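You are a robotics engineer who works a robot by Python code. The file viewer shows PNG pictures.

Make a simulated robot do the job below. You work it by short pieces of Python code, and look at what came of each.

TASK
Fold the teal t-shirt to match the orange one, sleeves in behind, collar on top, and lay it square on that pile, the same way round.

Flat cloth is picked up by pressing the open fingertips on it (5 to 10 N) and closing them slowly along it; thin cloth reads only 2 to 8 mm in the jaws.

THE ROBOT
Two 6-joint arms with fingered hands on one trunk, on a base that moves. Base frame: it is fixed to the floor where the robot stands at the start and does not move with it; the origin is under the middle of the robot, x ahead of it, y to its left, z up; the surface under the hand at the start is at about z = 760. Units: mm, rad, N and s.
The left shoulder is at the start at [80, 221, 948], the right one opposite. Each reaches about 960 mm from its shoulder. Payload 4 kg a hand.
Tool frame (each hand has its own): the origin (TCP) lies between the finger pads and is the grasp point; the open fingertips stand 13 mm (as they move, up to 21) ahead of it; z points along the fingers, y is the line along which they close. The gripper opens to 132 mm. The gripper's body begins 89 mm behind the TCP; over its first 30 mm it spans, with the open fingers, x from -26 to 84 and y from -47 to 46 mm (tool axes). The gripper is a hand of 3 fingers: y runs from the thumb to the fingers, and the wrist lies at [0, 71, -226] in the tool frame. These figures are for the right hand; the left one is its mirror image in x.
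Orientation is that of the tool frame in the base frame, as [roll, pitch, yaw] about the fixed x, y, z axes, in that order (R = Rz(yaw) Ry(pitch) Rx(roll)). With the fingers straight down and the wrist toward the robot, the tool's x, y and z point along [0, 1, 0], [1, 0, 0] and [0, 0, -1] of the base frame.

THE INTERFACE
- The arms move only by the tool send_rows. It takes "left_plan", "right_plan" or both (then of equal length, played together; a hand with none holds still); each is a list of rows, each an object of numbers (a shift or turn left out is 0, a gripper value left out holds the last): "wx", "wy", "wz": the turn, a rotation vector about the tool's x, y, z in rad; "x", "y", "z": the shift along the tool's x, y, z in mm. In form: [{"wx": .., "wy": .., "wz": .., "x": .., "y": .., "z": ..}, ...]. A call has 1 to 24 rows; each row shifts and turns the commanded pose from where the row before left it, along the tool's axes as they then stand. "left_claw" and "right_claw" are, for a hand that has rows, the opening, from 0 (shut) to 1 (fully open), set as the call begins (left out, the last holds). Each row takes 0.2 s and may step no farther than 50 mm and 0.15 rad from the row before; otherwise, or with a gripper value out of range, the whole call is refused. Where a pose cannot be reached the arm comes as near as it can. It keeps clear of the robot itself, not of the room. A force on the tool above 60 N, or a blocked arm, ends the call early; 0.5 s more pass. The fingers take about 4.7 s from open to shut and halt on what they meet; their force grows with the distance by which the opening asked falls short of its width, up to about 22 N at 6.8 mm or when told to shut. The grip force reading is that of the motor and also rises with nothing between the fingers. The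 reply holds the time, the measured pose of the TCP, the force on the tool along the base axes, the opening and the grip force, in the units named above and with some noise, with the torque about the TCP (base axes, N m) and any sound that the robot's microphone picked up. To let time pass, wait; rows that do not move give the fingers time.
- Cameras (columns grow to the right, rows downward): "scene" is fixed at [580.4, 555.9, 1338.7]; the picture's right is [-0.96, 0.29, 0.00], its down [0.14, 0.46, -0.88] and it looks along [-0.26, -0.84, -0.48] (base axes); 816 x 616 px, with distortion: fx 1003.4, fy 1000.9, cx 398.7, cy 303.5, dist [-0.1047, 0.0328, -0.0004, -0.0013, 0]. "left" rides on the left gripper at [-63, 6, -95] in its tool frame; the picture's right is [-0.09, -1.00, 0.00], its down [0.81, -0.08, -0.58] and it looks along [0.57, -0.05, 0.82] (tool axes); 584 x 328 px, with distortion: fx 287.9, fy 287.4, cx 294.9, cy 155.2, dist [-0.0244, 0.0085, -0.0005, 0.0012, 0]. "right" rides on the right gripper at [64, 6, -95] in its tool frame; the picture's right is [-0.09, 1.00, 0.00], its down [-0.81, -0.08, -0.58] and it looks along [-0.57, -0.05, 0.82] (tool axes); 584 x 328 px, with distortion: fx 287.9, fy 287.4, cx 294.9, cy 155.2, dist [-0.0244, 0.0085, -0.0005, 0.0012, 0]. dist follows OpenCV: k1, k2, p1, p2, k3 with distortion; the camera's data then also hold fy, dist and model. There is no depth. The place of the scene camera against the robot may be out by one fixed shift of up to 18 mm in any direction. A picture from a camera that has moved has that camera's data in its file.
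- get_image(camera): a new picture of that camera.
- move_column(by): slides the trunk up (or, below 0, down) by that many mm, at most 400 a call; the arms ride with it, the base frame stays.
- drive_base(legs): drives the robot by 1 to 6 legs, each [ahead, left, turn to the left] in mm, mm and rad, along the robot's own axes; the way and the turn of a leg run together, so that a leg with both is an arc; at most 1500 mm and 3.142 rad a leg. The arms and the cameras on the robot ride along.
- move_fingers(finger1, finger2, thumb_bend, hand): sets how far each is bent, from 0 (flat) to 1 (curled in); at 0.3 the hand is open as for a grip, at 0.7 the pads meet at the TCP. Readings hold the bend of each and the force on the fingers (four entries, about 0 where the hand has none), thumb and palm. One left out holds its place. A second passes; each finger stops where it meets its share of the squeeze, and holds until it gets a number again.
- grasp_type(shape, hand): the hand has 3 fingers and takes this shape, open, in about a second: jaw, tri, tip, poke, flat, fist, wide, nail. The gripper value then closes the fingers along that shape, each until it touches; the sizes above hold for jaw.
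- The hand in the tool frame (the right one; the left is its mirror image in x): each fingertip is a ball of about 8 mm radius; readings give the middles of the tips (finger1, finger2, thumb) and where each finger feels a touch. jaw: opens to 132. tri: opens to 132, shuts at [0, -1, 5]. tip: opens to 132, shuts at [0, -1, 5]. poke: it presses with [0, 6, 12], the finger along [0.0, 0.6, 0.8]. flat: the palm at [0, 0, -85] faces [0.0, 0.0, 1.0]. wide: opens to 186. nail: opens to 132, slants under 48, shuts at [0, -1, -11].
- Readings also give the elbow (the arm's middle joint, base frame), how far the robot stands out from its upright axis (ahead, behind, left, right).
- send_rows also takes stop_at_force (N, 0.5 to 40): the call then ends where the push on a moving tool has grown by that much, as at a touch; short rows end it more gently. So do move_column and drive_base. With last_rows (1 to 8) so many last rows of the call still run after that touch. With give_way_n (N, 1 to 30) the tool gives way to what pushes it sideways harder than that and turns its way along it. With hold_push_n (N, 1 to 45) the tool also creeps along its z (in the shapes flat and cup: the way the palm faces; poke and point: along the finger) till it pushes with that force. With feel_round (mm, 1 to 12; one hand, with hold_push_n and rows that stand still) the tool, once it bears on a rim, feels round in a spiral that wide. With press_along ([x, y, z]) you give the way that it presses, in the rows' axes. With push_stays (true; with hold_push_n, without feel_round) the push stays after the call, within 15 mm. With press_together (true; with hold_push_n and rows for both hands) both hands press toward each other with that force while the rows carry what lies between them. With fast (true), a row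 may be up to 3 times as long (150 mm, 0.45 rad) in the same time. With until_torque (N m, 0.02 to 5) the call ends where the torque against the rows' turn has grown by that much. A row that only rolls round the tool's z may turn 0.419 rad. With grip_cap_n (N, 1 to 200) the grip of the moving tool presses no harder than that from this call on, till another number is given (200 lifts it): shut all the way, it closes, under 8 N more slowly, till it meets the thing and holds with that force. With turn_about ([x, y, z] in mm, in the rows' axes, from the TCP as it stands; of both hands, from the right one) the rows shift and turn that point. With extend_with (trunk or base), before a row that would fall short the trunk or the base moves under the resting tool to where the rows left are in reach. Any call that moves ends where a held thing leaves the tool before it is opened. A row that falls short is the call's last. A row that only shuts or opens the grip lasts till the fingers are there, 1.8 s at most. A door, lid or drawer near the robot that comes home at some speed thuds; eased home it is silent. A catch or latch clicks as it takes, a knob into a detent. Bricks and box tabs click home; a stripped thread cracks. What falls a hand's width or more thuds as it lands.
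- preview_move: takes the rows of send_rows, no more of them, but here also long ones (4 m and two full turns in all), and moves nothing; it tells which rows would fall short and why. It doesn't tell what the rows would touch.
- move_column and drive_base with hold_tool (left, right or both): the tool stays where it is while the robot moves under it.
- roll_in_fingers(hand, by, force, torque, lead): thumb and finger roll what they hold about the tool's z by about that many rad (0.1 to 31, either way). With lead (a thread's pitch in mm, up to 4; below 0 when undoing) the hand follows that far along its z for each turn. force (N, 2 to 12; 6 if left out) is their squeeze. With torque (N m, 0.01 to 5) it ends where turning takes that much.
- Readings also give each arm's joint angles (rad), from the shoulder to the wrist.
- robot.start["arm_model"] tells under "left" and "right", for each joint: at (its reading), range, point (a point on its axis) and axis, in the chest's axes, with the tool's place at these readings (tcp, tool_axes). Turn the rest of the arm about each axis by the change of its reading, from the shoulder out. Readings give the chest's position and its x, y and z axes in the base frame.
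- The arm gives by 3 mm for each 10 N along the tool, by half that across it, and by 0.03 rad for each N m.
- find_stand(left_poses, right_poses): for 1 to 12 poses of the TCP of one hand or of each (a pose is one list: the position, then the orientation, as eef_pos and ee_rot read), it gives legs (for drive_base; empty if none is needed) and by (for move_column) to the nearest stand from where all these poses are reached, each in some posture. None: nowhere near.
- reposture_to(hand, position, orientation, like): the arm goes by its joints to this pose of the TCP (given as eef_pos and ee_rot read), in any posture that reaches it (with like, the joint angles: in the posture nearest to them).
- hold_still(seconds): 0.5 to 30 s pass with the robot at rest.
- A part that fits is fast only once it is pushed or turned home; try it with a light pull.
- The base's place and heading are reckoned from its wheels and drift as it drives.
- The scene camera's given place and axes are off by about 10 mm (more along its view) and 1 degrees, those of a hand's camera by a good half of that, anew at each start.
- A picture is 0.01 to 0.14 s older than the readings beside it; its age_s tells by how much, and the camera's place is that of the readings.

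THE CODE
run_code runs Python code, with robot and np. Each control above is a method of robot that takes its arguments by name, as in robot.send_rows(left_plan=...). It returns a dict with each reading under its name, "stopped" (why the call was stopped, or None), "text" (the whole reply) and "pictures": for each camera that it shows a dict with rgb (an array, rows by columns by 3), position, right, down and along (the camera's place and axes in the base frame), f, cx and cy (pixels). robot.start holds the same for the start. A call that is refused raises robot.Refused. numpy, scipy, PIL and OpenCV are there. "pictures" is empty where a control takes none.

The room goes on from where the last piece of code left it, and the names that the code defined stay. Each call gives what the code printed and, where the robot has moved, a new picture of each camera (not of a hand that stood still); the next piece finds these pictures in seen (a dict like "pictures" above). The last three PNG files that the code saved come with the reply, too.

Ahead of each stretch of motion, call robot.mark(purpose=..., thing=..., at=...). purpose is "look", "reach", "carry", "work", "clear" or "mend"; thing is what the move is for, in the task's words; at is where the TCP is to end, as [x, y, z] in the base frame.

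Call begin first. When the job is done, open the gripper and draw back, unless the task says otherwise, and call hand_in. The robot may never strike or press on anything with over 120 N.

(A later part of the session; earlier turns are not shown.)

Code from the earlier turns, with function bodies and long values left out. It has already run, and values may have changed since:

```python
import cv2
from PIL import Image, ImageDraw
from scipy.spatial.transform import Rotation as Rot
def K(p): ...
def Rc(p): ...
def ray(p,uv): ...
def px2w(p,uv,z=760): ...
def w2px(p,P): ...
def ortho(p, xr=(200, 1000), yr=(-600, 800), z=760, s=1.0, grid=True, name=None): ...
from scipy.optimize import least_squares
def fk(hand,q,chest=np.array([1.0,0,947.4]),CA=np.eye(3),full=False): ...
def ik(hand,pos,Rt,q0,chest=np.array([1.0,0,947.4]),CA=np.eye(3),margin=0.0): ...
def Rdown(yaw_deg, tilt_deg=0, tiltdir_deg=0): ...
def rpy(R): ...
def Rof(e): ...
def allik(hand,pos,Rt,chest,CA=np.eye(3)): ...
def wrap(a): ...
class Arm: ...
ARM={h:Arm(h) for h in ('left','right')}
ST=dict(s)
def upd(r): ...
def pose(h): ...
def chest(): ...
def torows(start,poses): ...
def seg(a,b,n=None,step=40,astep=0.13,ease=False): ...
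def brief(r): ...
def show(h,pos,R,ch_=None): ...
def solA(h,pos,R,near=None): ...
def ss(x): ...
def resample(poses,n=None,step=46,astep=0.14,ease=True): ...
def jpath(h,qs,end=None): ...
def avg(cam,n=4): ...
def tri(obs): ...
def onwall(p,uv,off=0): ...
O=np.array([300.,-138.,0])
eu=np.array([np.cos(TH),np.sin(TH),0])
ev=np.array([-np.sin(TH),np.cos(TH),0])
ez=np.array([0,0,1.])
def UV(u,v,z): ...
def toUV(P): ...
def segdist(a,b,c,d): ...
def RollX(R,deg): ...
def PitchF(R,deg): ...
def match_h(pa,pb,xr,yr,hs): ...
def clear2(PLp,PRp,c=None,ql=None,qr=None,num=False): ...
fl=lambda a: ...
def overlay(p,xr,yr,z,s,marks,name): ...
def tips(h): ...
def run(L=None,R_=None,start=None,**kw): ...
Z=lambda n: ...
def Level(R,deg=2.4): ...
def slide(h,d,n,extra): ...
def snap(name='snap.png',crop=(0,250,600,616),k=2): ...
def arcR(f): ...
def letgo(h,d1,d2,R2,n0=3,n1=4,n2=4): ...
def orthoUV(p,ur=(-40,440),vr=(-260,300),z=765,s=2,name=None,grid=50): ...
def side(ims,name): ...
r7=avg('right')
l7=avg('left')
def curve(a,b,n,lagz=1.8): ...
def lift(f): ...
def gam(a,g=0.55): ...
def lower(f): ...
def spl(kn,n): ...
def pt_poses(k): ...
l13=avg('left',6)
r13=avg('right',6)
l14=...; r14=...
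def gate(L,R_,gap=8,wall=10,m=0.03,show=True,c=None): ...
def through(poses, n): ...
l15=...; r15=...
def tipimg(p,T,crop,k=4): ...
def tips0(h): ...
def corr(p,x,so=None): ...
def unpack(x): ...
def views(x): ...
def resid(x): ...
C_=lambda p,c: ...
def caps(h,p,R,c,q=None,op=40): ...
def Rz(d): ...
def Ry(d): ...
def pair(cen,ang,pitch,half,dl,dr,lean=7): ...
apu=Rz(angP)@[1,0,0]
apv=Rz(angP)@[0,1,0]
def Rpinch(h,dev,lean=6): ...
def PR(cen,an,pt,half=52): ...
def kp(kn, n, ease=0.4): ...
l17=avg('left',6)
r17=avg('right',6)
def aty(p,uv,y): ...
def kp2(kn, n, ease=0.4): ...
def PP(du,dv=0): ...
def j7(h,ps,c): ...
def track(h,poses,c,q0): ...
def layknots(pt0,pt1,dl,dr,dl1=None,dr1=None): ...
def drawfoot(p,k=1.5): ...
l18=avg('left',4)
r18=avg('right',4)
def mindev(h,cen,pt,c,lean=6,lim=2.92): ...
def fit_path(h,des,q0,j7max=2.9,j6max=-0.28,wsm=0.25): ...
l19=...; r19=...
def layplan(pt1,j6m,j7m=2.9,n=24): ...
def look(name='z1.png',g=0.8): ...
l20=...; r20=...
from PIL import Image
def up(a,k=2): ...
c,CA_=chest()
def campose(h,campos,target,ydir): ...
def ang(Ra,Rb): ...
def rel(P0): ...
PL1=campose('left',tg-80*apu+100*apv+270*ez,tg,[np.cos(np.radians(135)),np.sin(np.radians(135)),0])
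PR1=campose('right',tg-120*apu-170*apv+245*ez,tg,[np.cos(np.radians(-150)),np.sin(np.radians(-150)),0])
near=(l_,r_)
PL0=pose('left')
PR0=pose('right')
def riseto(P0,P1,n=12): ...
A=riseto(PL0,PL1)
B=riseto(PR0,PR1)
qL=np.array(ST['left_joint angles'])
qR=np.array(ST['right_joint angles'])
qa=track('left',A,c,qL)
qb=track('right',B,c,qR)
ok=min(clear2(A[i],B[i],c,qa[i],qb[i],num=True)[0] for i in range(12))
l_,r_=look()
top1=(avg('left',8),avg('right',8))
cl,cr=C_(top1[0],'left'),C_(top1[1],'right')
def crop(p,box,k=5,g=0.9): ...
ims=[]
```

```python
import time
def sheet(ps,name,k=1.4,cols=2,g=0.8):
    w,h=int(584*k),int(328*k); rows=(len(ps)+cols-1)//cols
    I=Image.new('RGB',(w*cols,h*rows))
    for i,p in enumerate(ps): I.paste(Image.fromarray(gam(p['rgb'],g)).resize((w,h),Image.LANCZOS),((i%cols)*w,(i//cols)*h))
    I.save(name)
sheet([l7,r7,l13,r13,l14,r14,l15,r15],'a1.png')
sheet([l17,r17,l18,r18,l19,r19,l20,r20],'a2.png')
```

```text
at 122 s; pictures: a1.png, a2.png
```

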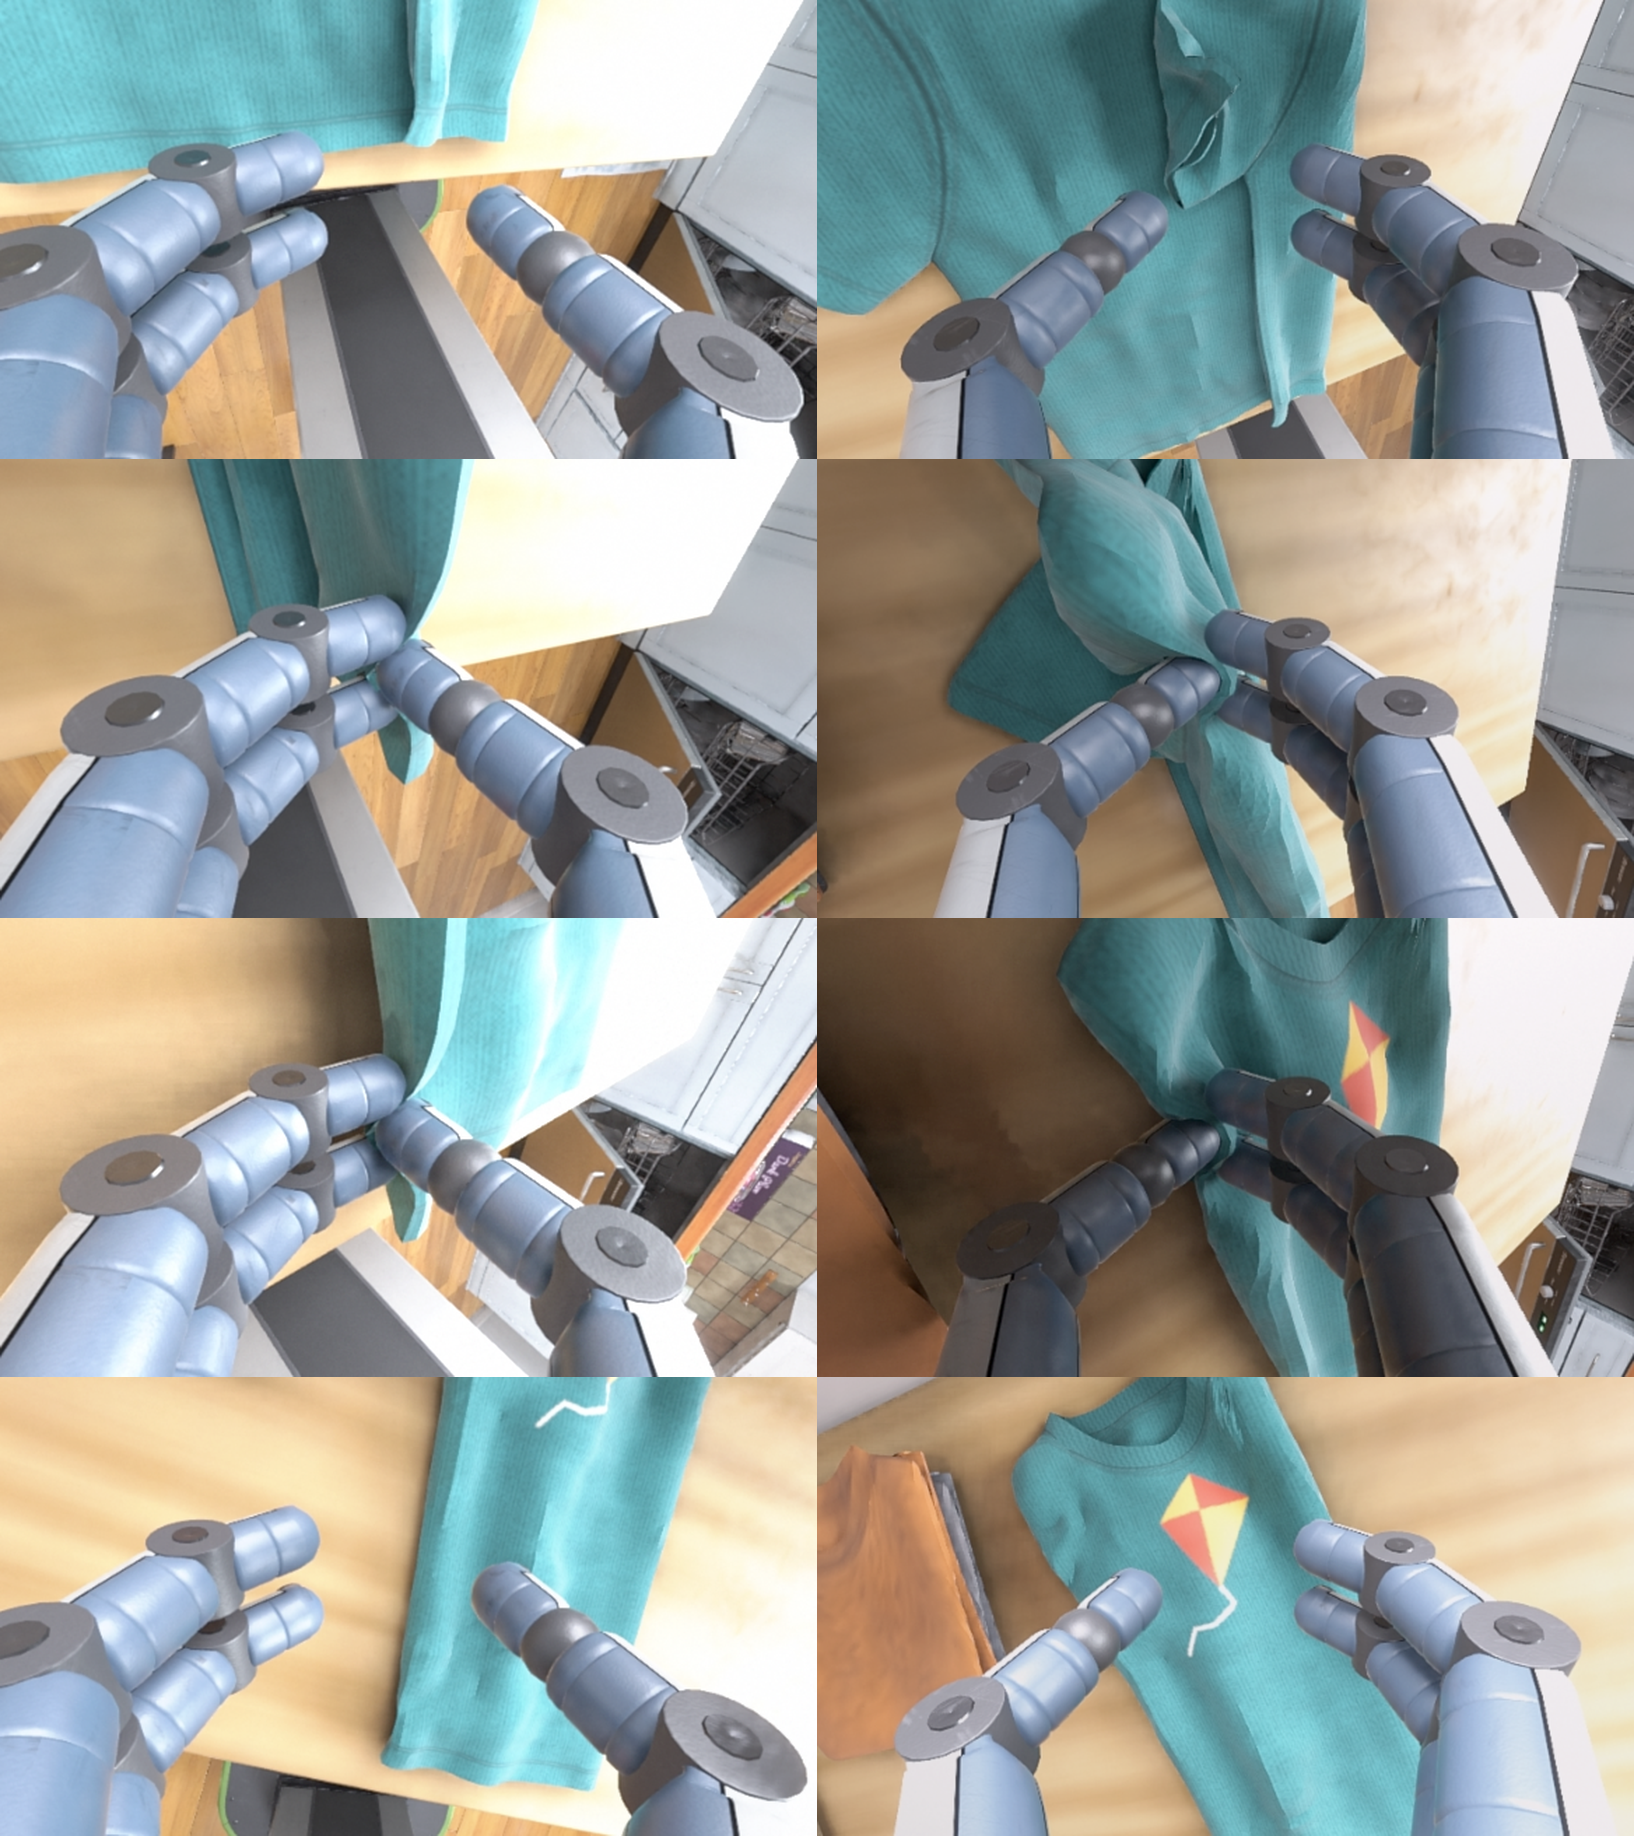

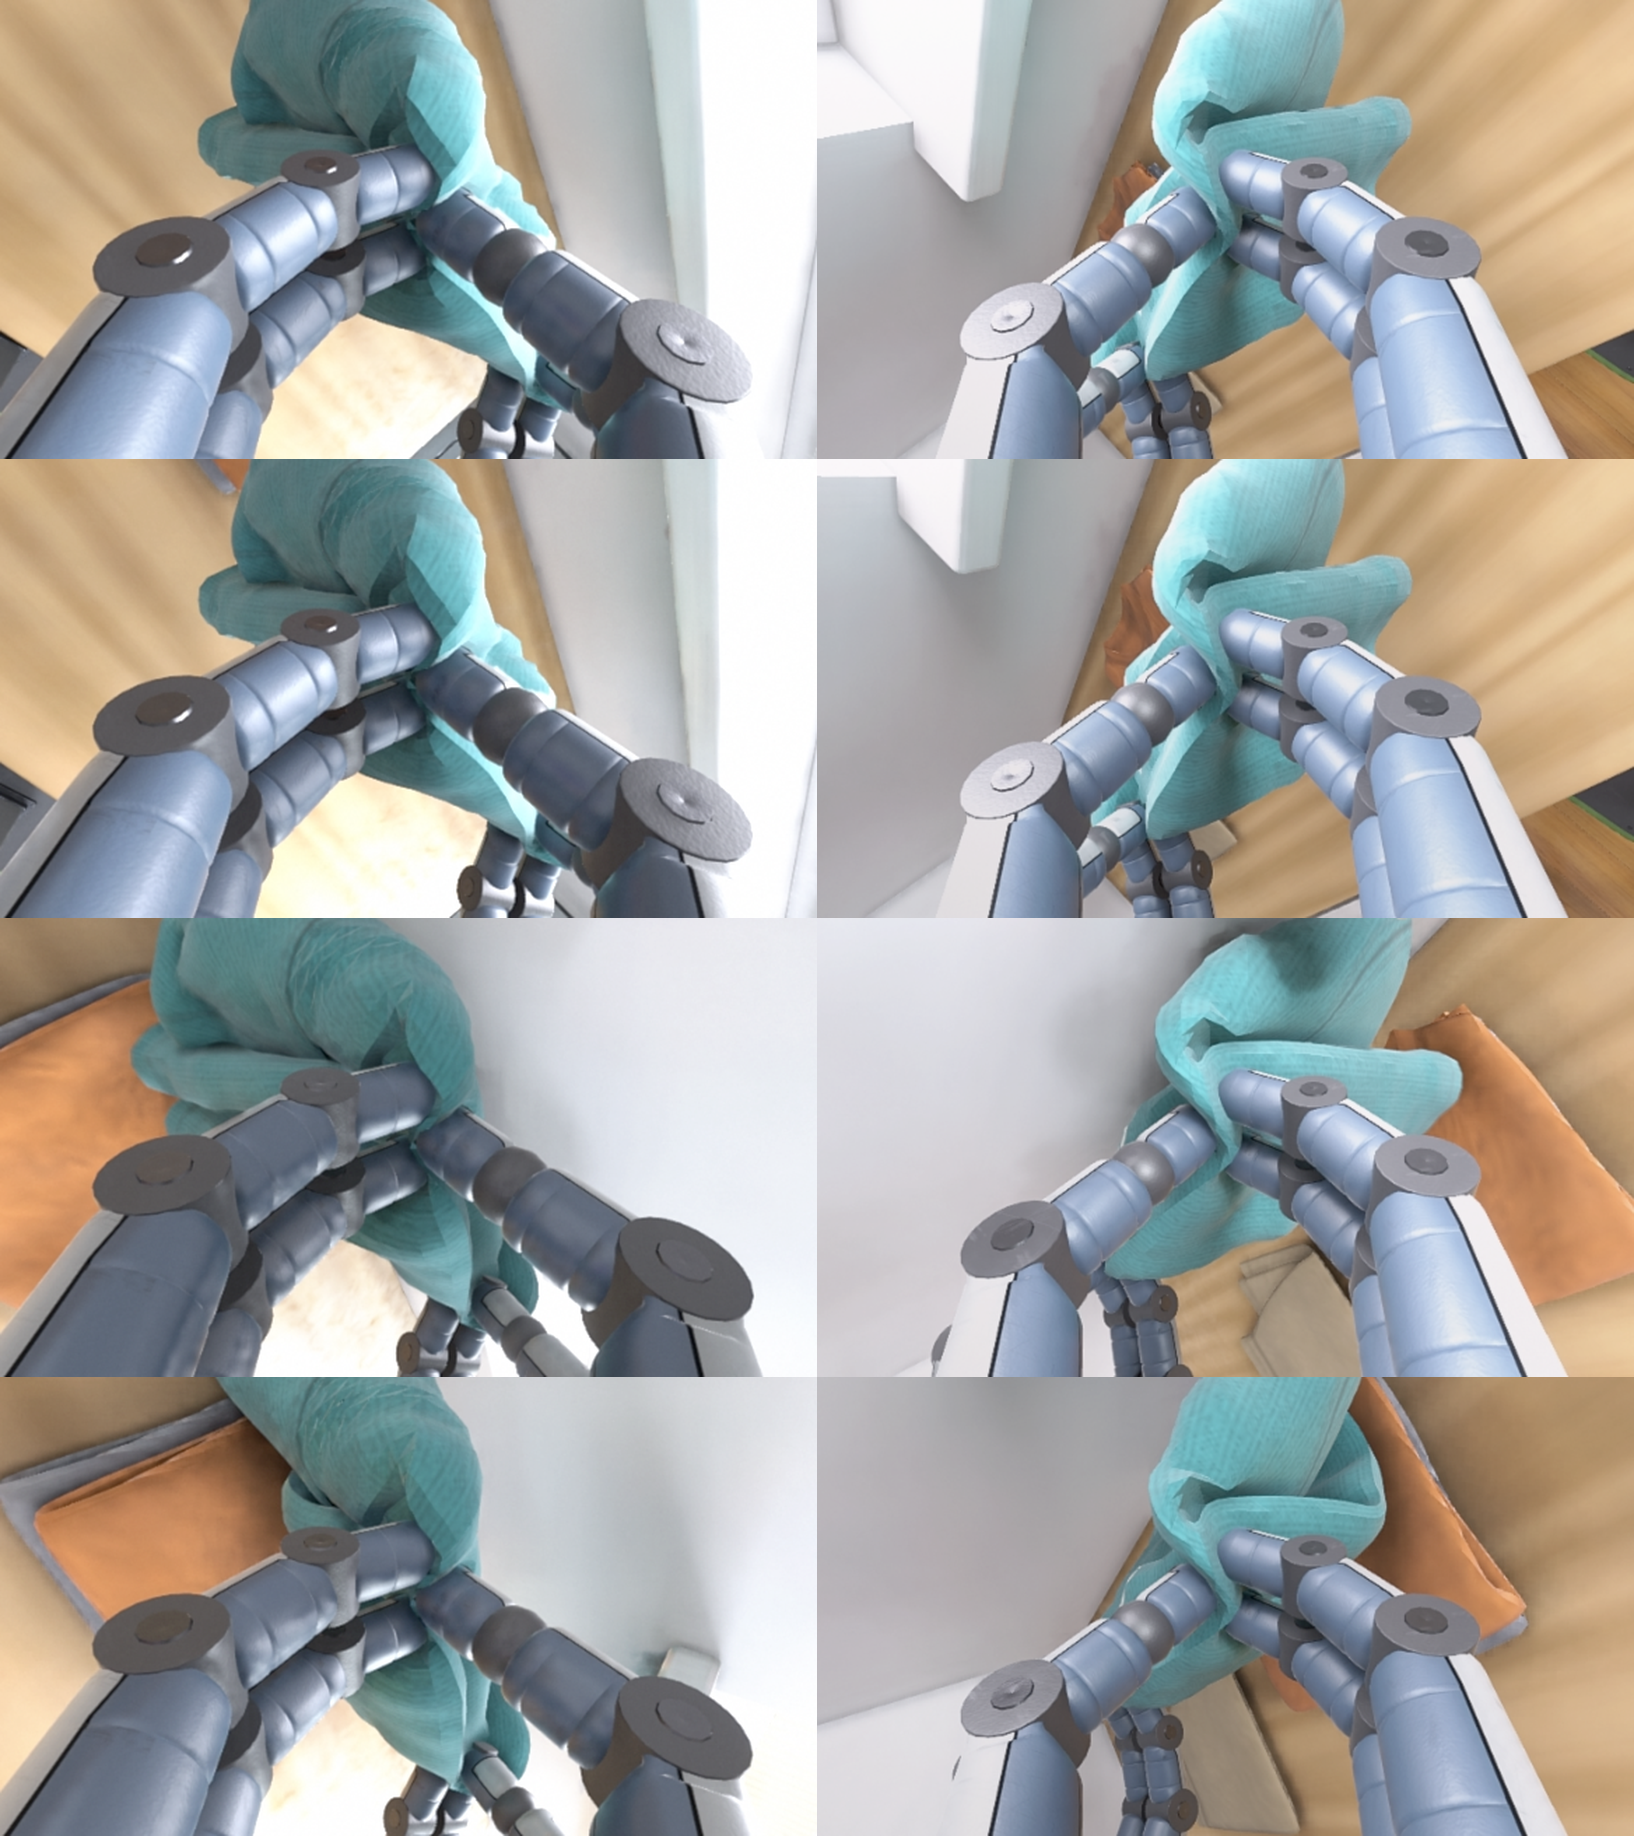

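```python
print('corner',px2w(cr,[(205,302)],761), 'beige', [np.round(toUV(np.ravel(px2w(cl,[q],768)))) for q in [(192,22),(120,58),(60,85)]])
def Rside(h,tilt,yawin,roll=0):
    # fingers point inward (toward the pile) and down, swung forward by yawin; thumb on top, fingers beneath
    sg=1 if h=='left' else -1
    a=np.radians(yawin); inw=-sg*apv*np.cos(a)+apu*np.sin(a)
    t=np.radians(tilt); z=inw*np.sin(t)-ez*np.cos(t); y=-inw*np.cos(t)-ez*np.sin(t)
    R=np.c_[np.cross(y,z),y,z]
    return R@Rot.from_rotvec([0,0,np.radians(roll)]).as_matrix()
qL=np.array(ST['left_joint angles']); qR=np.array(ST['right_joint angles']); c,CA_=chest()
for tilt in (40,50,60):
  for yi in (0,15,30):
    GL=(UV(310,492,805),Rside('left',tilt,yi)); GR=(UV(325,283,805),Rside('right',tilt,yi))
    A=seg(pose('left'),GL,14); B=seg(pose('right'),GR,14)
    qa=track('left',A,c,qL); qb=track('right',B,c,qR)
    print(tilt,yi,'L',None if qa is None else (qa[-1].round(2),round(min(ARM['left'].margin(q) for q in qa),2),np.abs(qa[:,5]).min().round(2)),'R',None if qb is None else (qb[-1].round(2),round(min(ARM['right'].margin(q) for q in qb),2),np.abs(qb[:,5]).min().round(2)))
    if qa is not None and qb is not None: print('    ',clear2(GL,GR,c,qa[-1],qb[-1]))
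np.set_printoptions(precision=2,suppress=True)
```

```text
corner [[826.5 778.8 761. ]] beige [array([[301., 543.]]), array([[226., 545.]]), array([[173., 548.]])]
40 0 L None R (array([-0.1,  0.5,  0. ,  0.8,  4.6,  1.4, -1.8]), np.float64(-1.71), np.float64(0.69))
40 15 L (array([ 0.4,  0.6,  0. ,  0.7,  1.4, -1.7,  1.3]), np.float64(0.31), np.float64(1.05)) R (array([-0.1,  0.3,  0. ,  1.1,  4.6,  1.1, -1.6]), np.float64(-1.71), np.float64(0.63))
     gap 144 th/th mL 0.31 mR -1.71 wall 66 25
40 30 L (array([ 0.4,  0.4,  0. ,  1. ,  1.4, -1.5,  1.4]), np.float64(0.38), np.float64(1.04)) R (array([-0.2,  0.2,  0. ,  1.3,  4.5,  0.8, -1.5]), np.float64(-1.66), np.float64(0.54))
     gap 148 th/th mL 0.53 mR -1.66 wall 90 37
50 0 L None R (array([-0.1,  0.6,  0. ,  0.6,  4.8,  1.5, -2. ]), np.float64(-1.9), np.float64(0.61))
50 15 L None R (array([-0.1,  0.4,  0. ,  1. ,  4.8,  1.2, -1.8]), np.float64(-1.95), np.float64(0.54))
50 30 L (array([ 0.4,  0.4,  0. ,  0.9,  1.6, -1.5,  1.3]), np.float64(0.38), np.float64(1.02)) R (array([-0.1,  0.2,  0. ,  1.2,  4.8,  0.8, -1.8]), np.float64(-1.99), np.float64(0.43))
     gap 154 th/th mL 0.47 mR -1.99 wall 96 53
60 0 L None R None
60 15 L None R (array([-0.1,  0.4,  0. ,  0.8,  5. ,  1.3, -2. ]), np.float64(-2.16), np.float64(0.44))
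60 30 L (array([ 0.5,  0.5,  0. ,  0.6,  1.7, -1.6,  1.1]), np.float64(0.37), np.float64(1.0)) R (array([-0.1,  0.2,  0. ,  1.1,  5.2,  1. , -2.1]), np.float64(-2.29), np.float64(0.32))
     gap 161 th/th mL 0.37 mR -2.29 wall 101 70
at 122 s; pictures: none, as the robot has not moved
```

```python
HL=(UV(283,527,862),Rside('left',48,28)); HR=(UV(305,243,858),Rside('right',48,25))
qHL=track('left',seg(pose('left'),HL,12),c,qL)[-1]
sols=ARM['right'].ik(HR[0],HR[1],c); print(np.array(sols))
qHR=[q for q in sols if q[5]<0][0]
for t in np.linspace(0,1,9):
    ql=qL+(qHL-qL)*t; qr=qR+(qHR-qR)*t
    a=fk('left',ql,c,CA_); b=fk('right',qr,c,CA_)
    print('%.2f'%t,np.round(toUV(a[0])),a[0][2].round(),np.round(toUV(b[0])),b[0][2].round(),qr.round(2),clear2(a,b,c,ql,qr))
```

```text
[[-0.05  0.15  0.    1.46 -1.64  1.03 -1.5 ]
 [-0.05  0.15  0.    1.46  1.51 -1.03  1.64]]
0.00 [[250. 447.]] 983.0 [[228. 270.]] 972.0 [-0.72  0.05  0.    2.07  2.45  1.01  0.39] gap 50 buckle/buckle mL 0.33 mR 0.41 wall 159 127
0.12 [[261. 453.]] 940.0 [[284. 266.]] 992.0 [-0.63  0.06  0.    1.99  2.34  0.75  0.54] gap 79 buckle/buckle mL 0.47 mR 0.53 wall 148 78
0.25 [[268. 459.]] 904.0 [[326. 264.]] 1010.0 [-0.55  0.07  0.    1.92  2.22  0.5   0.7 ] gap 116 ball/buckle mL 0.61 mR 0.65 wall 141 54
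0.38 [[273. 465.]] 876.0 [[355. 265.]] 1020.0 [-0.47  0.09  0.    1.84  2.1   0.25  0.86] gap 151 ball/buckle mL 0.74 mR 0.72 wall 138 23
0.50 [[275. 472.]] 857.0 [[371. 270.]] 1016.0 [-0.39  0.1   0.    1.77  1.98 -0.01  1.01] gap 176 th/f mL 0.66 mR 0.80 wall 129 3
0.62 [[277. 481.]] 846.0 [[374. 276.]] 996.0 [-0.3   0.11  0.    1.69  1.86 -0.26  1.17] gap 184 th/f mL 0.59 mR 0.88 wall 121 -2
0.75 [[279. 493.]] 843.0 [[364. 276.]] 959.0 [-0.22  0.12  0.    1.61  1.74 -0.52  1.32] gap 193 th/f mL 0.51 mR 0.95 wall 117 7
0.88 [[280. 508.]] 848.0 [[341. 267.]] 910.0 [-0.14  0.13  0.    1.54  1.62 -0.77  1.48] gap 201 th/th mL 0.44 mR 1.03 wall 117 20
1.00 [[281. 528.]] 861.0 [[304. 244.]] 857.0 [-0.05  0.15  0.    1.46  1.51 -1.03  1.64] gap 227 th/th mL 0.36 mR 0.98 wall 120 31
at 122 s; pictures: none, as the robot has not moved
```

```python
def wristpath(h,q0,q1,pts):
    # wrist joints go linearly, shoulder and elbow keep the TCP on the given points
    out=[]; qs=[]; n=len(pts)-1; x=np.array(q0)[[0,1,3]]
    for i,p in enumerate(pts):
        q=np.array(q0)+(np.array(q1)-q0)*i/n
        def f(x):
            qq=q.copy(); qq[[0,1,3]]=x; return fk(h,qq,c,CA_)[0]-p
        x=least_squares(f,x).x; q[[0,1,3]]=x; qs.append(q)
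    return np.array(qs)
ts=np.linspace(0,1,41)
p0=fk('right',qR,c,CA_)[0]; p1=fk('right',qHR,c,CA_)[0]
pts_=[p0+(p1-p0)*np.array([t**1.3,t**0.9,t**1.6]) for t in ts]
qsR=wristpath('right',qR,qHR,pts_)
pathR=resample(jpath('right',qsR,HR),n=None)
N=max(len(pathR),14); pathR=resample(jpath('right',qsR,HR),n=N)
pathL=curve(pose('left'),HL,N,1.7)
qa=track('left',pathL,c,qL)
print(N)
for i in range(0,41,4):
    b=fk('right',qsR[i],c,CA_); j=min(N-1,max(0,int(round(i/40*N))-1)); a=pathL[j]
    op=max(55,131-28*0.2*(j+1))
    ft=a[0]+a[1]@np.array([0,op/2+8,8]); fr=b[0]+b[1]@np.array([0,op/2+8,8])
    print(qsR[i].round(2),'Lf',toUV(ft).round(),ft[2].round(),'Rf',toUV(fr).round(),fr[2].round(),clear2(a,b,c,qa[j],qsR[i]))
pv=robot.preview_move(left_plan=torows(pose('left'),pathL),right_plan=torows(pose('right'),pathR)); print(pv['text'])
```

```text
14
[-0.72  0.05  0.    2.07  2.45  1.01  0.39] Lf [[206. 493.]] 947.0 Rf [[178. 246.]] 927.0 gap 59 buckle/buckle mL 0.34 mR 0.41 wall 157 127
[-0.7  -0.04  0.    2.07  2.36  0.81  0.51] Lf [[206. 493.]] 947.0 Rf [[189. 244.]] 917.0 gap 75 buckle/buckle mL 0.34 mR 0.49 wall 157 125
[-0.67 -0.11  0.    2.05  2.26  0.6   0.64] Lf [[217. 500.]] 942.0 Rf [[205. 243.]] 910.0 gap 114 buckle/buckle mL 0.39 mR 0.51 wall 155 122
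[-0.62 -0.15  0.    2.02  2.17  0.4   0.76] Lf [[223. 505.]] 936.0 Rf [[219. 241.]] 901.0 gap 142 buckle/buckle mL 0.43 mR 0.55 wall 153 117
[-0.54 -0.18  0.    1.97  2.07  0.19  0.89] Lf [[236. 515.]] 919.0 Rf [[233. 240.]] 894.0 gap 170 th/th mL 0.55 mR 0.60 wall 149 112
[-0.46 -0.18  0.    1.91  1.98 -0.01  1.01] Lf [[242. 519.]] 909.0 Rf [[246. 238.]] 884.0 gap 180 th/th mL 0.64 mR 0.65 wall 148 106
[-0.36 -0.17  0.    1.85  1.89 -0.21  1.14] Lf [[249. 524.]] 897.0 Rf [[257. 236.]] 873.0 gap 188 th/th mL 0.66 mR 0.71 wall 146 99
[-0.27 -0.13  0.    1.78  1.79 -0.42  1.26] Lf [[259. 532.]] 871.0 Rf [[268. 235.]] 864.0 gap 203 th/th mL 0.55 mR 0.78 wall 142 91
[-0.18 -0.07  0.    1.7   1.7  -0.62  1.39] Lf [[264. 536.]] 859.0 Rf [[278. 233.]] 851.0 gap 210 th/th mL 0.49 mR 0.86 wall 135 85
[-0.11  0.02  0.    1.6   1.6  -0.82  1.51] Lf [[272. 541.]] 838.0 Rf [[288. 232.]] 840.0 gap 221 th/th mL 0.40 mR 0.96 wall 123 61
[-0.05  0.15  0.    1.46  1.51 -1.03  1.64] Lf [[274. 542.]] 830.0 Rf [[297. 228.]] 825.0 gap 225 th/th mL 0.36 mR 0.98 wall 118 31
every row is in reach
left fingertips at the last pose, as now bent (base frame): [[622.0, 407.0, 804.0], [600.0, 397.0, 804.0], [652.0, 312.0, 915.0]]
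right fingertips at the last pose, as now bent (base frame): [[615.0, 31.0, 800.0], [594.0, 42.0, 800.0], [651.0, 124.0, 911.0]]
at 122 s; pictures: scene
```

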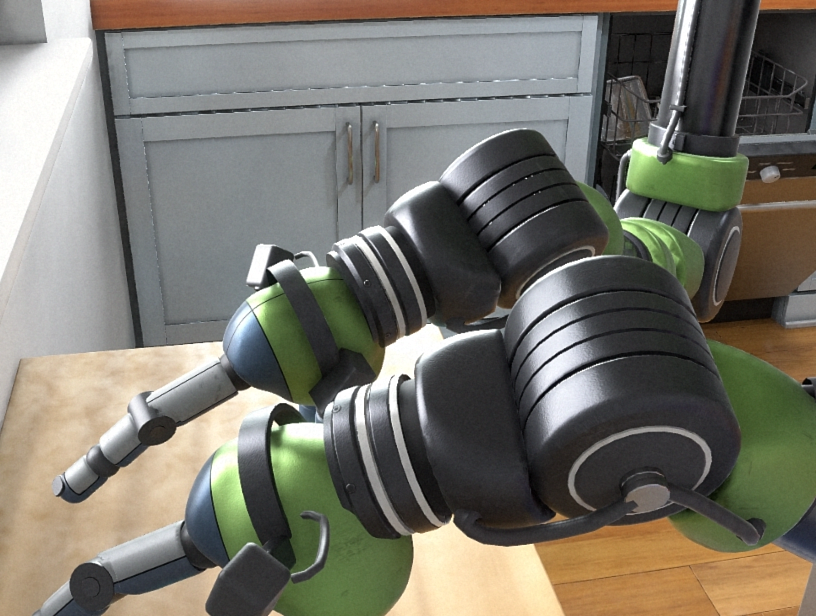

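```python
robot.mark(purpose='mend',thing='sleeves of the teal t-shirt',at=[float(x) for x in HL[0]])
r=run(pathL,pathR,left_claw=0.42,right_claw=0.42,stop_at_force=None) if False else run(pathL,pathR,left_claw=0.42,right_claw=0.42)
l22,r22=look()
```

```text
t 125.7 stopped None
left pos [629.9, 360.9, 861.8] rot [-2.302, -0.001, -2.708] F [-8.3, -3.8, -1.7] open 55.0 grip 0.2 q [0.506, 0.382, 0.0, 1.15, 1.534, -1.646, 1.529]
right pos [625.9, 77.4, 858.0] rot [-2.306, -0.001, -0.49] F [0.8, 0.0, 1.9] open 55.7 grip 0.1 q [-0.054, 0.143, 0.0, 1.473, 1.503, -1.025, 1.641]
["left joints allow a turn about the tool's z of: [0.524, -1.222]", "right joints allow a turn about the tool's z of: [0.873, -5.236]", 'stops so far: 1']
at 126 s; pictures: scene, right, left, z1.png
```

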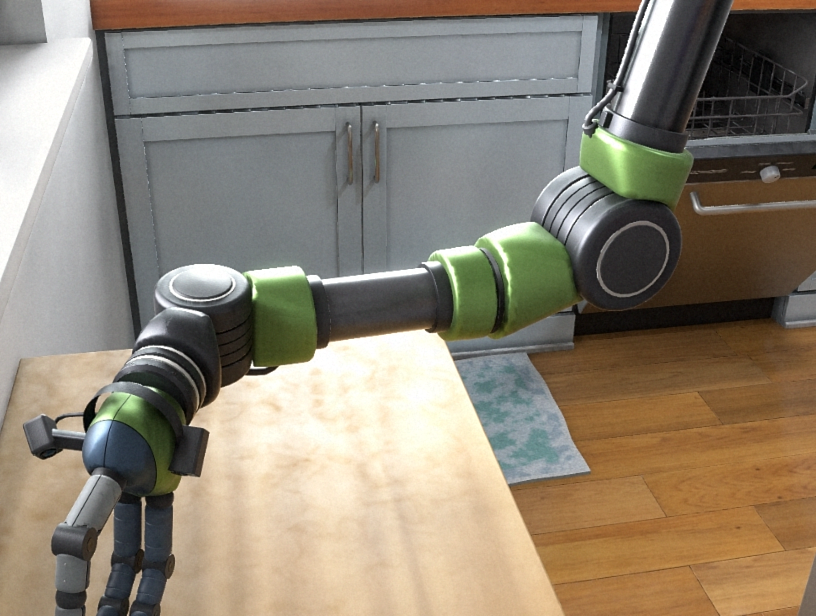

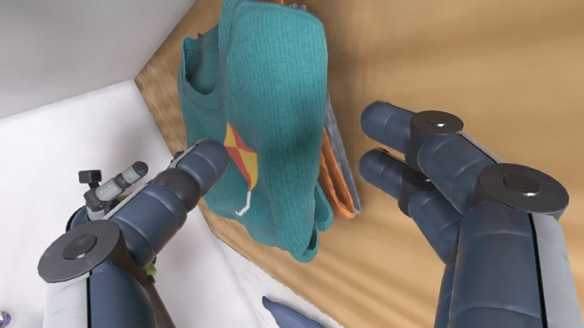

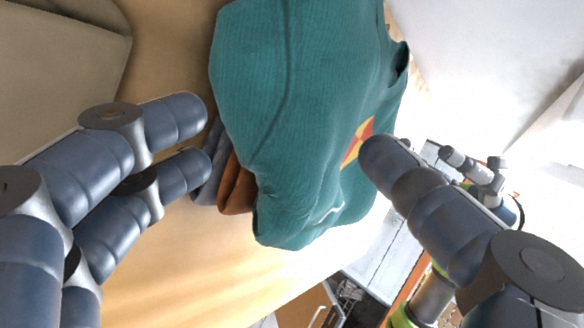

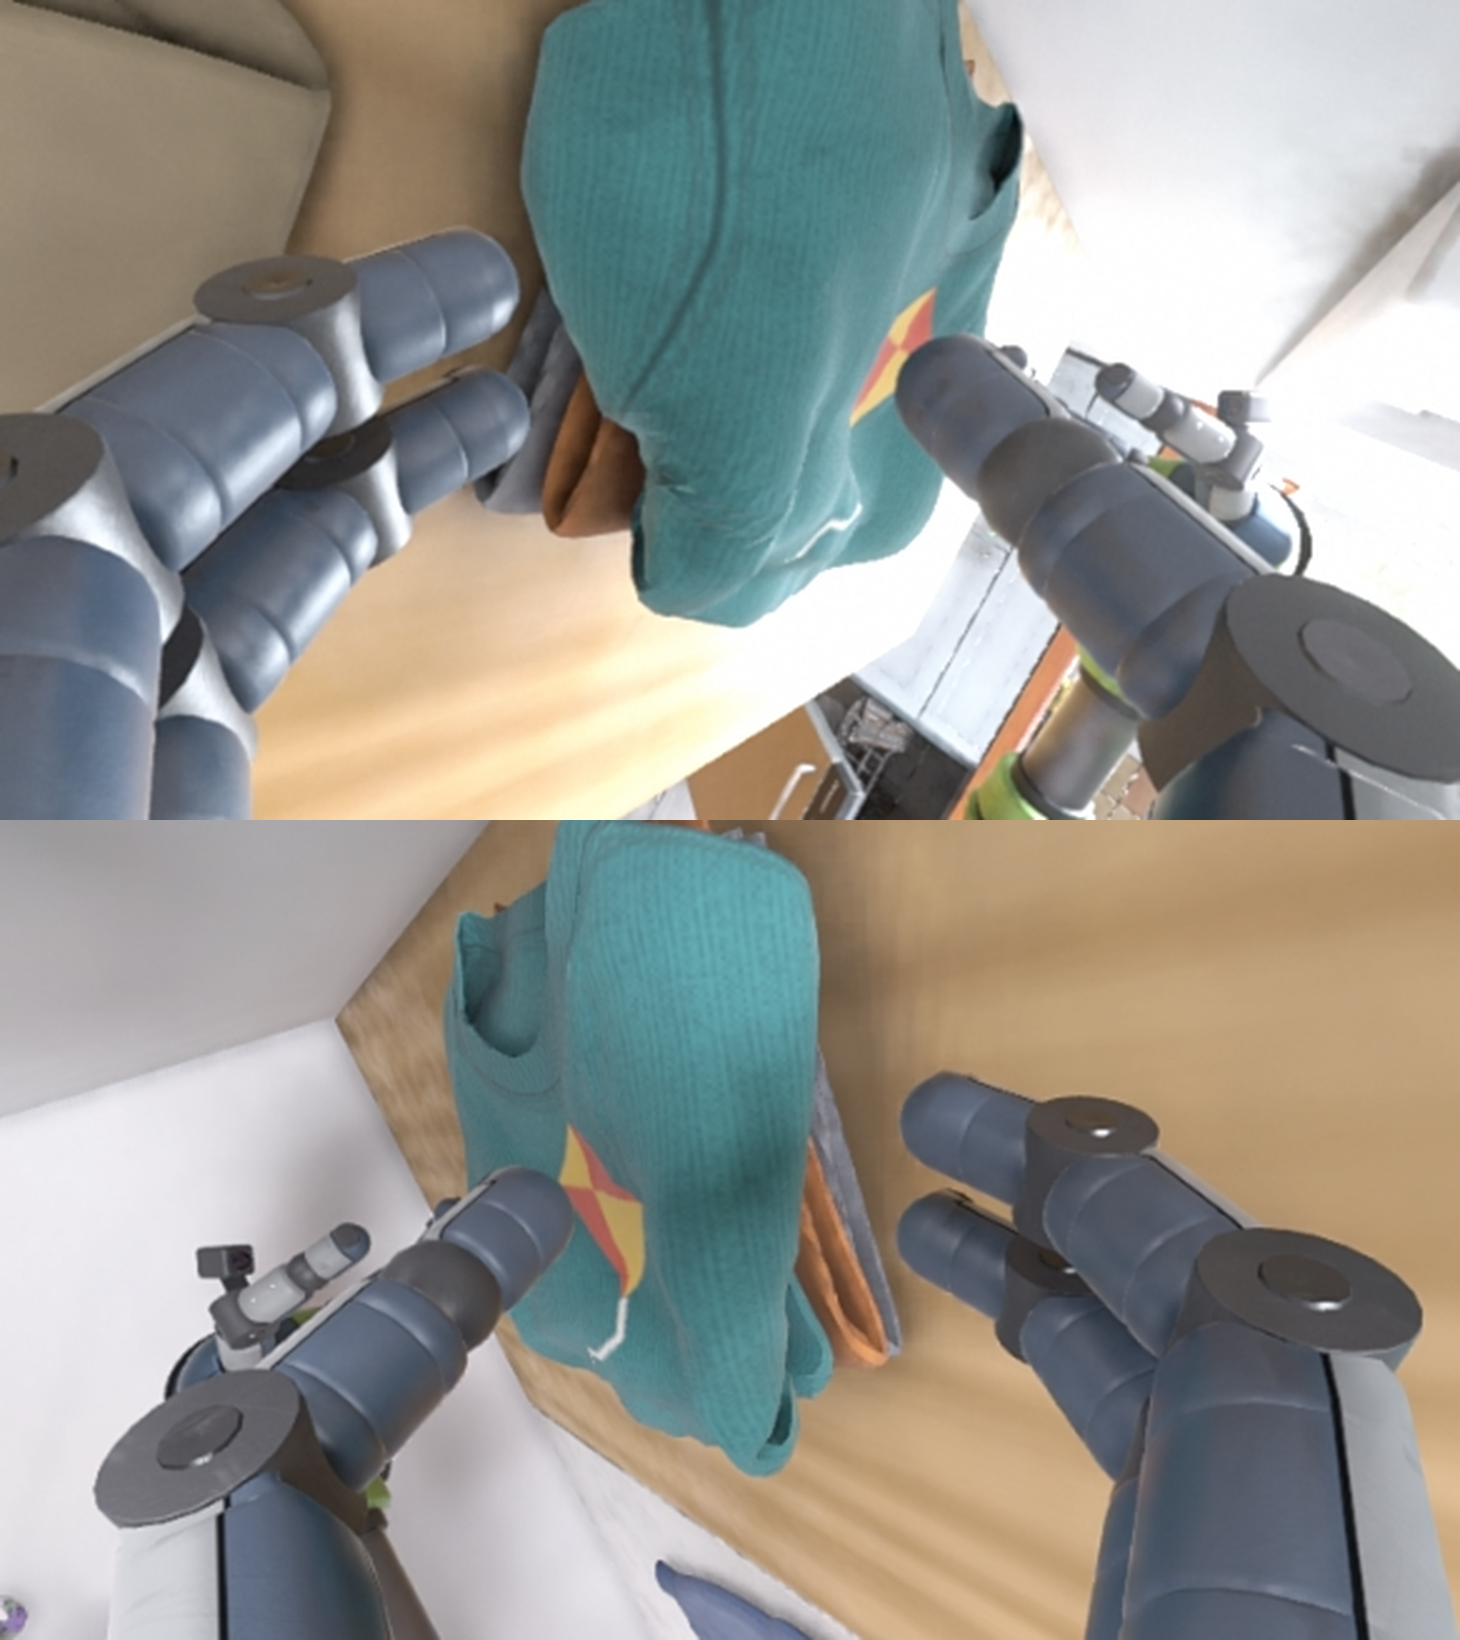

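```python
from scipy import ndimage as ndi
def tealmask(p):
    a=p['rgb'].astype(float); a=cv2.GaussianBlur(a,(0,0),0.7)
    R,G,B=a[...,0],a[...,1],a[...,2]
    m=((G-R)>0.16*G+2)&(B<G*1.2+4)
    m=ndi.binary_opening(m,iterations=1)
    lb,n=ndi.label(m); sz=ndi.sum(m,lb,range(1,n+1)); m=np.isin(lb,1+np.where(sz>300)[0])
    return ndi.binary_fill_holes(m)
def fingermask(cam,op):
    # rough projection of own fingers
    m=np.zeros((328,584),np.uint8); sx=1 if cam=='right' else -1
    return m
def hull(views,us,vr=(240,530),zr=(761,900),s=1.5):
    vs=np.arange(vr[1],vr[0],-1/s); zs=np.arange(zr[1],zr[0],-1/s); out=[]
    for u in us:
        Zg,Vg=np.meshgrid(zs,vs,indexing='ij'); Pw=O+u*eu+Vg.reshape(-1,1)*ev+Zg.reshape(-1,1)*ez
        keep=np.ones(len(Pw),bool)
        for p,m in views:
            uv=w2px(p,Pw); d=(Pw-np.array(p['position']))@np.array(p['along'])
            dn=(Pw-np.array(p['position'])); cosv=d/np.linalg.norm(dn,axis=1)
            ins=(cosv>0.6)&(uv[:,0]>=0)&(uv[:,0]<583)&(uv[:,1]>=0)&(uv[:,1]<327)
            ii=np.where(ins)[0]; keep[ii]&=m[uv[ii,1].round().astype(int),uv[ii,0].round().astype(int)]
        out.append(keep.reshape(Zg.shape))
    return out
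def withpoly(m,polys):
    m=m.astype(np.uint8).copy()
    for q in polys: cv2.fillPoly(m,[np.array(q,np.int32)],1)
    return m>0
Vw=[(cl,tealmask(cl)),(cr,tealmask(cr))]
p=C_(l22,'left'); Vw.append((p,withpoly(tealmask(p),[[(338,168),(345,135),(378,112),(400,135),(584,250),(584,328),(440,328),(370,200)]])))
p=C_(r22,'right'); Vw.append((p,withpoly(tealmask(p),[[(222,115),(245,135),(262,165),(255,195),(200,200),(150,328),(30,328),(40,240),(195,138)]])))
p=C_(near[0],'left'); Vw.append((p,withpoly(tealmask(p),[[(315,150),(335,125),(378,105),(392,110),(392,160),(584,260),(584,328),(420,328)]])))
p=C_(near[1],'right'); Vw.append((p,withpoly(tealmask(p),[[(188,55),(222,70),(222,130),(268,140),(268,170),(170,290),(60,300),(80,220),(195,150)]])))
def showhull(Vw,us,name,vr=(240,530),zr=(761,880),s=2.5):
    H=hull(Vw,us,vr,zr,s); ims=[]
    for u,hh in zip(us,H):
        I=Image.fromarray(np.where(hh[...,None],np.array([40,160,160]),np.array([255,255,255])).astype(np.uint8)); d=ImageDraw.Draw(I,'RGBA')
        for v in range(250,530,25): d.line([((vr[1]-v)*s,0),((vr[1]-v)*s,I.height)],fill=(0,0,0,50)); d.text(((vr[1]-v)*s+2,2),str(v),fill=(255,0,0))
        for z in range(780,880,20): d.line([(0,(zr[1]-z)*s),(I.width,(zr[1]-z)*s)],fill=(0,0,0,50)); d.text((2,(zr[1]-z)*s),str(z),fill=(255,0,0))
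        f=(u-208)/168; d.rectangle([((vr[1]-461-11*f)*s,(zr[1]-795)*s),((vr[1]-304+4*f)*s,(zr[1]-778)*s)],outline=(255,120,0)); d.text((300,20),'u=%d'%u,fill=(0,0,255)); ims.append(I)
    W_,H_=ims[0].size; I=Image.new('RGB',(W_*2+6,(H_+6)*((len(ims)+1)//2)))
    for i,a in enumerate(ims): I.paste(a,((i%2)*(W_+6),(i//2)*(H_+6)))
    I.save(name)
showhull(Vw,[215,240,265,290,310,330,350,370],'hull.png')
M=Image.new('L',(584*2,328*3))
for i,(p,m) in enumerate(Vw): M.paste(Image.fromarray((m*255).astype(np.uint8)),((i%2)*584,(i//2)*328))
M.save('m.png')
```

```text
at 126 s; pictures: hull.png, m.png
```

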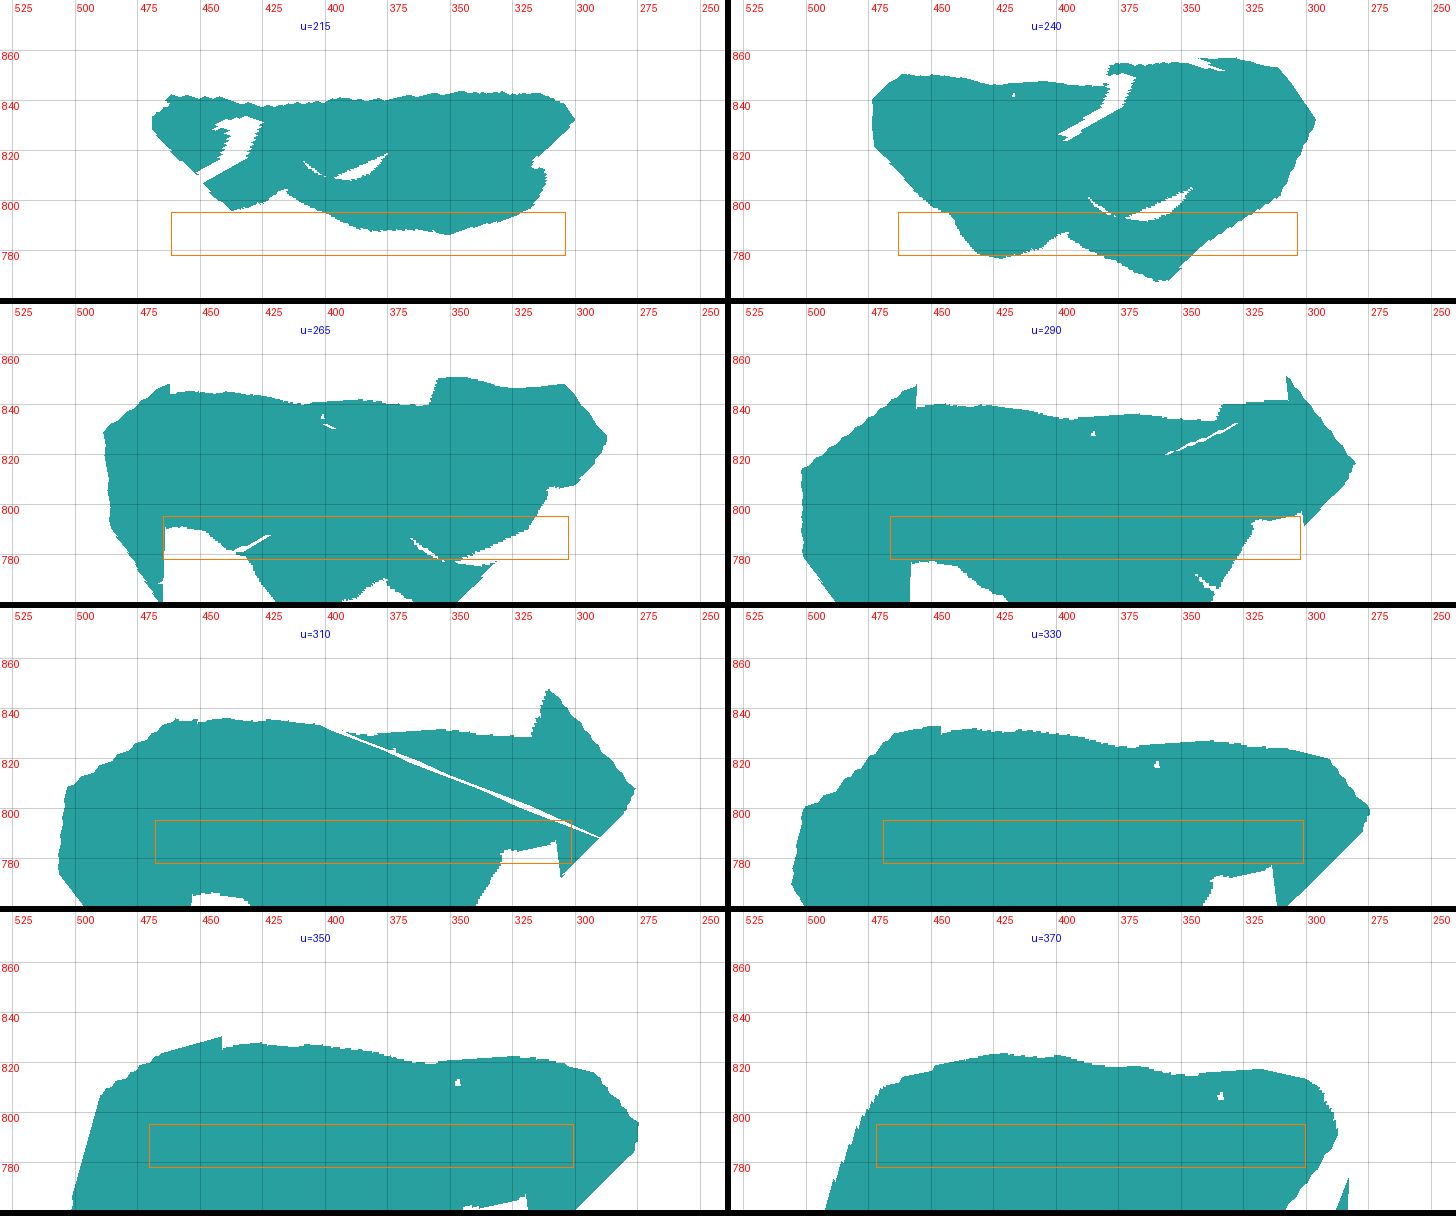

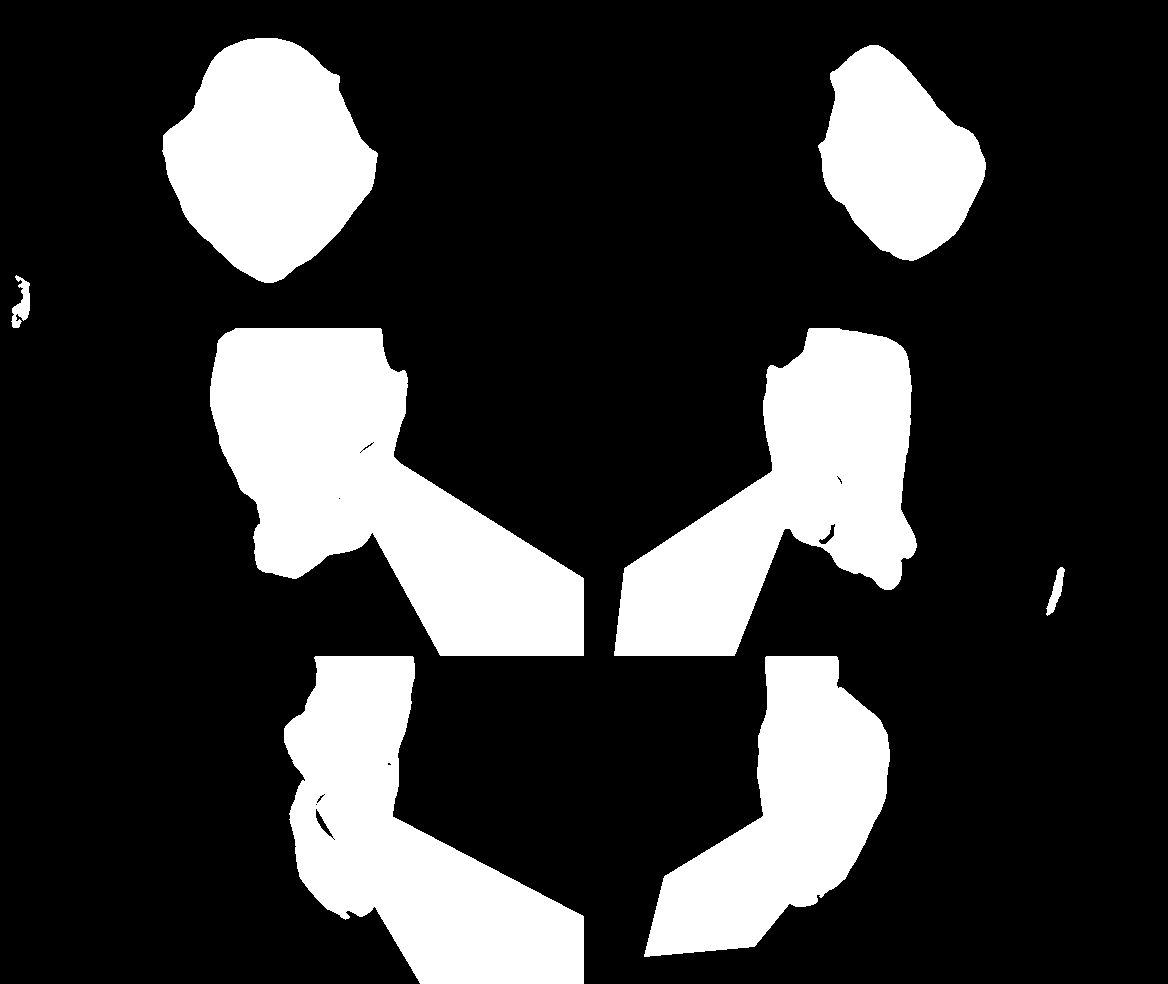

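```python
def Rtuck(h,tilt,yawin,pitch):
    # as Rside, then leaned about the closing line so the wrist comes toward the robot
    R=Rside(h,tilt,yawin); 
    for s_ in (1,-1):
        R2=R@Rot.from_rotvec([0,s_*np.radians(pitch),0]).as_matrix()
        if R2[:,2]@apu>=R[:,2]@apu: return R2
def tuckpose(h,F,T,pitch):
    # F: middle of the two fingertips, T: thumb tip (base frame)
    y=F-T; sp=np.linalg.norm(y); y=y/sp
    z=-ez-y*(-ez@y); z/=np.linalg.norm(z); R=np.c_[np.cross(y,z),y,z]
    for s_ in (1,-1):
        R2=R@Rot.from_rotvec([0,s_*np.radians(pitch),0]).as_matrix()
        if R2[:,2]@apu>=R[:,2]@apu: break
    op=sp-17
    tz=np.interp(op,[0,30,55,80,105,132],TZ)
    return ((F+T)/2-R2[:,2]*tz,R2),op
print(ST['left_fingertips'],ST['right_fingertips'],ST['left_opening'])
qL=np.array(ST['left_joint angles']); qR=np.array(ST['right_joint angles'])
for nm in ('a5','a6','a7','a8','a9','a10','a11','a12','a13','a14','a15','a16','a17','a18'):
    a=globals()[nm]
    try: print(nm,a['left_opening'],a['left_fingertips'])
    except Exception as e: print(nm,type(a))
```

```text
[[-12.0, 35.0, 4.9], [12.3, 35.6, 5.4], [-0.3, -37.4, 5.7]] [[12.3, 35.5, 4.9], [-12.1, 36.3, 5.2], [0.0, -37.3, 3.9]] 55.0
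a5 <class 'dict'>
a6 <class 'dict'>
a7 <class 'dict'>
a8 <class 'dict'>
a9 <class 'dict'>
a10 <class 'dict'>
a11 <class 'dict'>
a12 <class 'dict'>
a13 <class 'dict'>
a14 <class 'dict'>
a15 <class 'dict'>
a16 <class 'dict'>
a17 <class 'dict'>
a18 <class 'dict'>
at 126 s; pictures: none, as the robot has not moved
```

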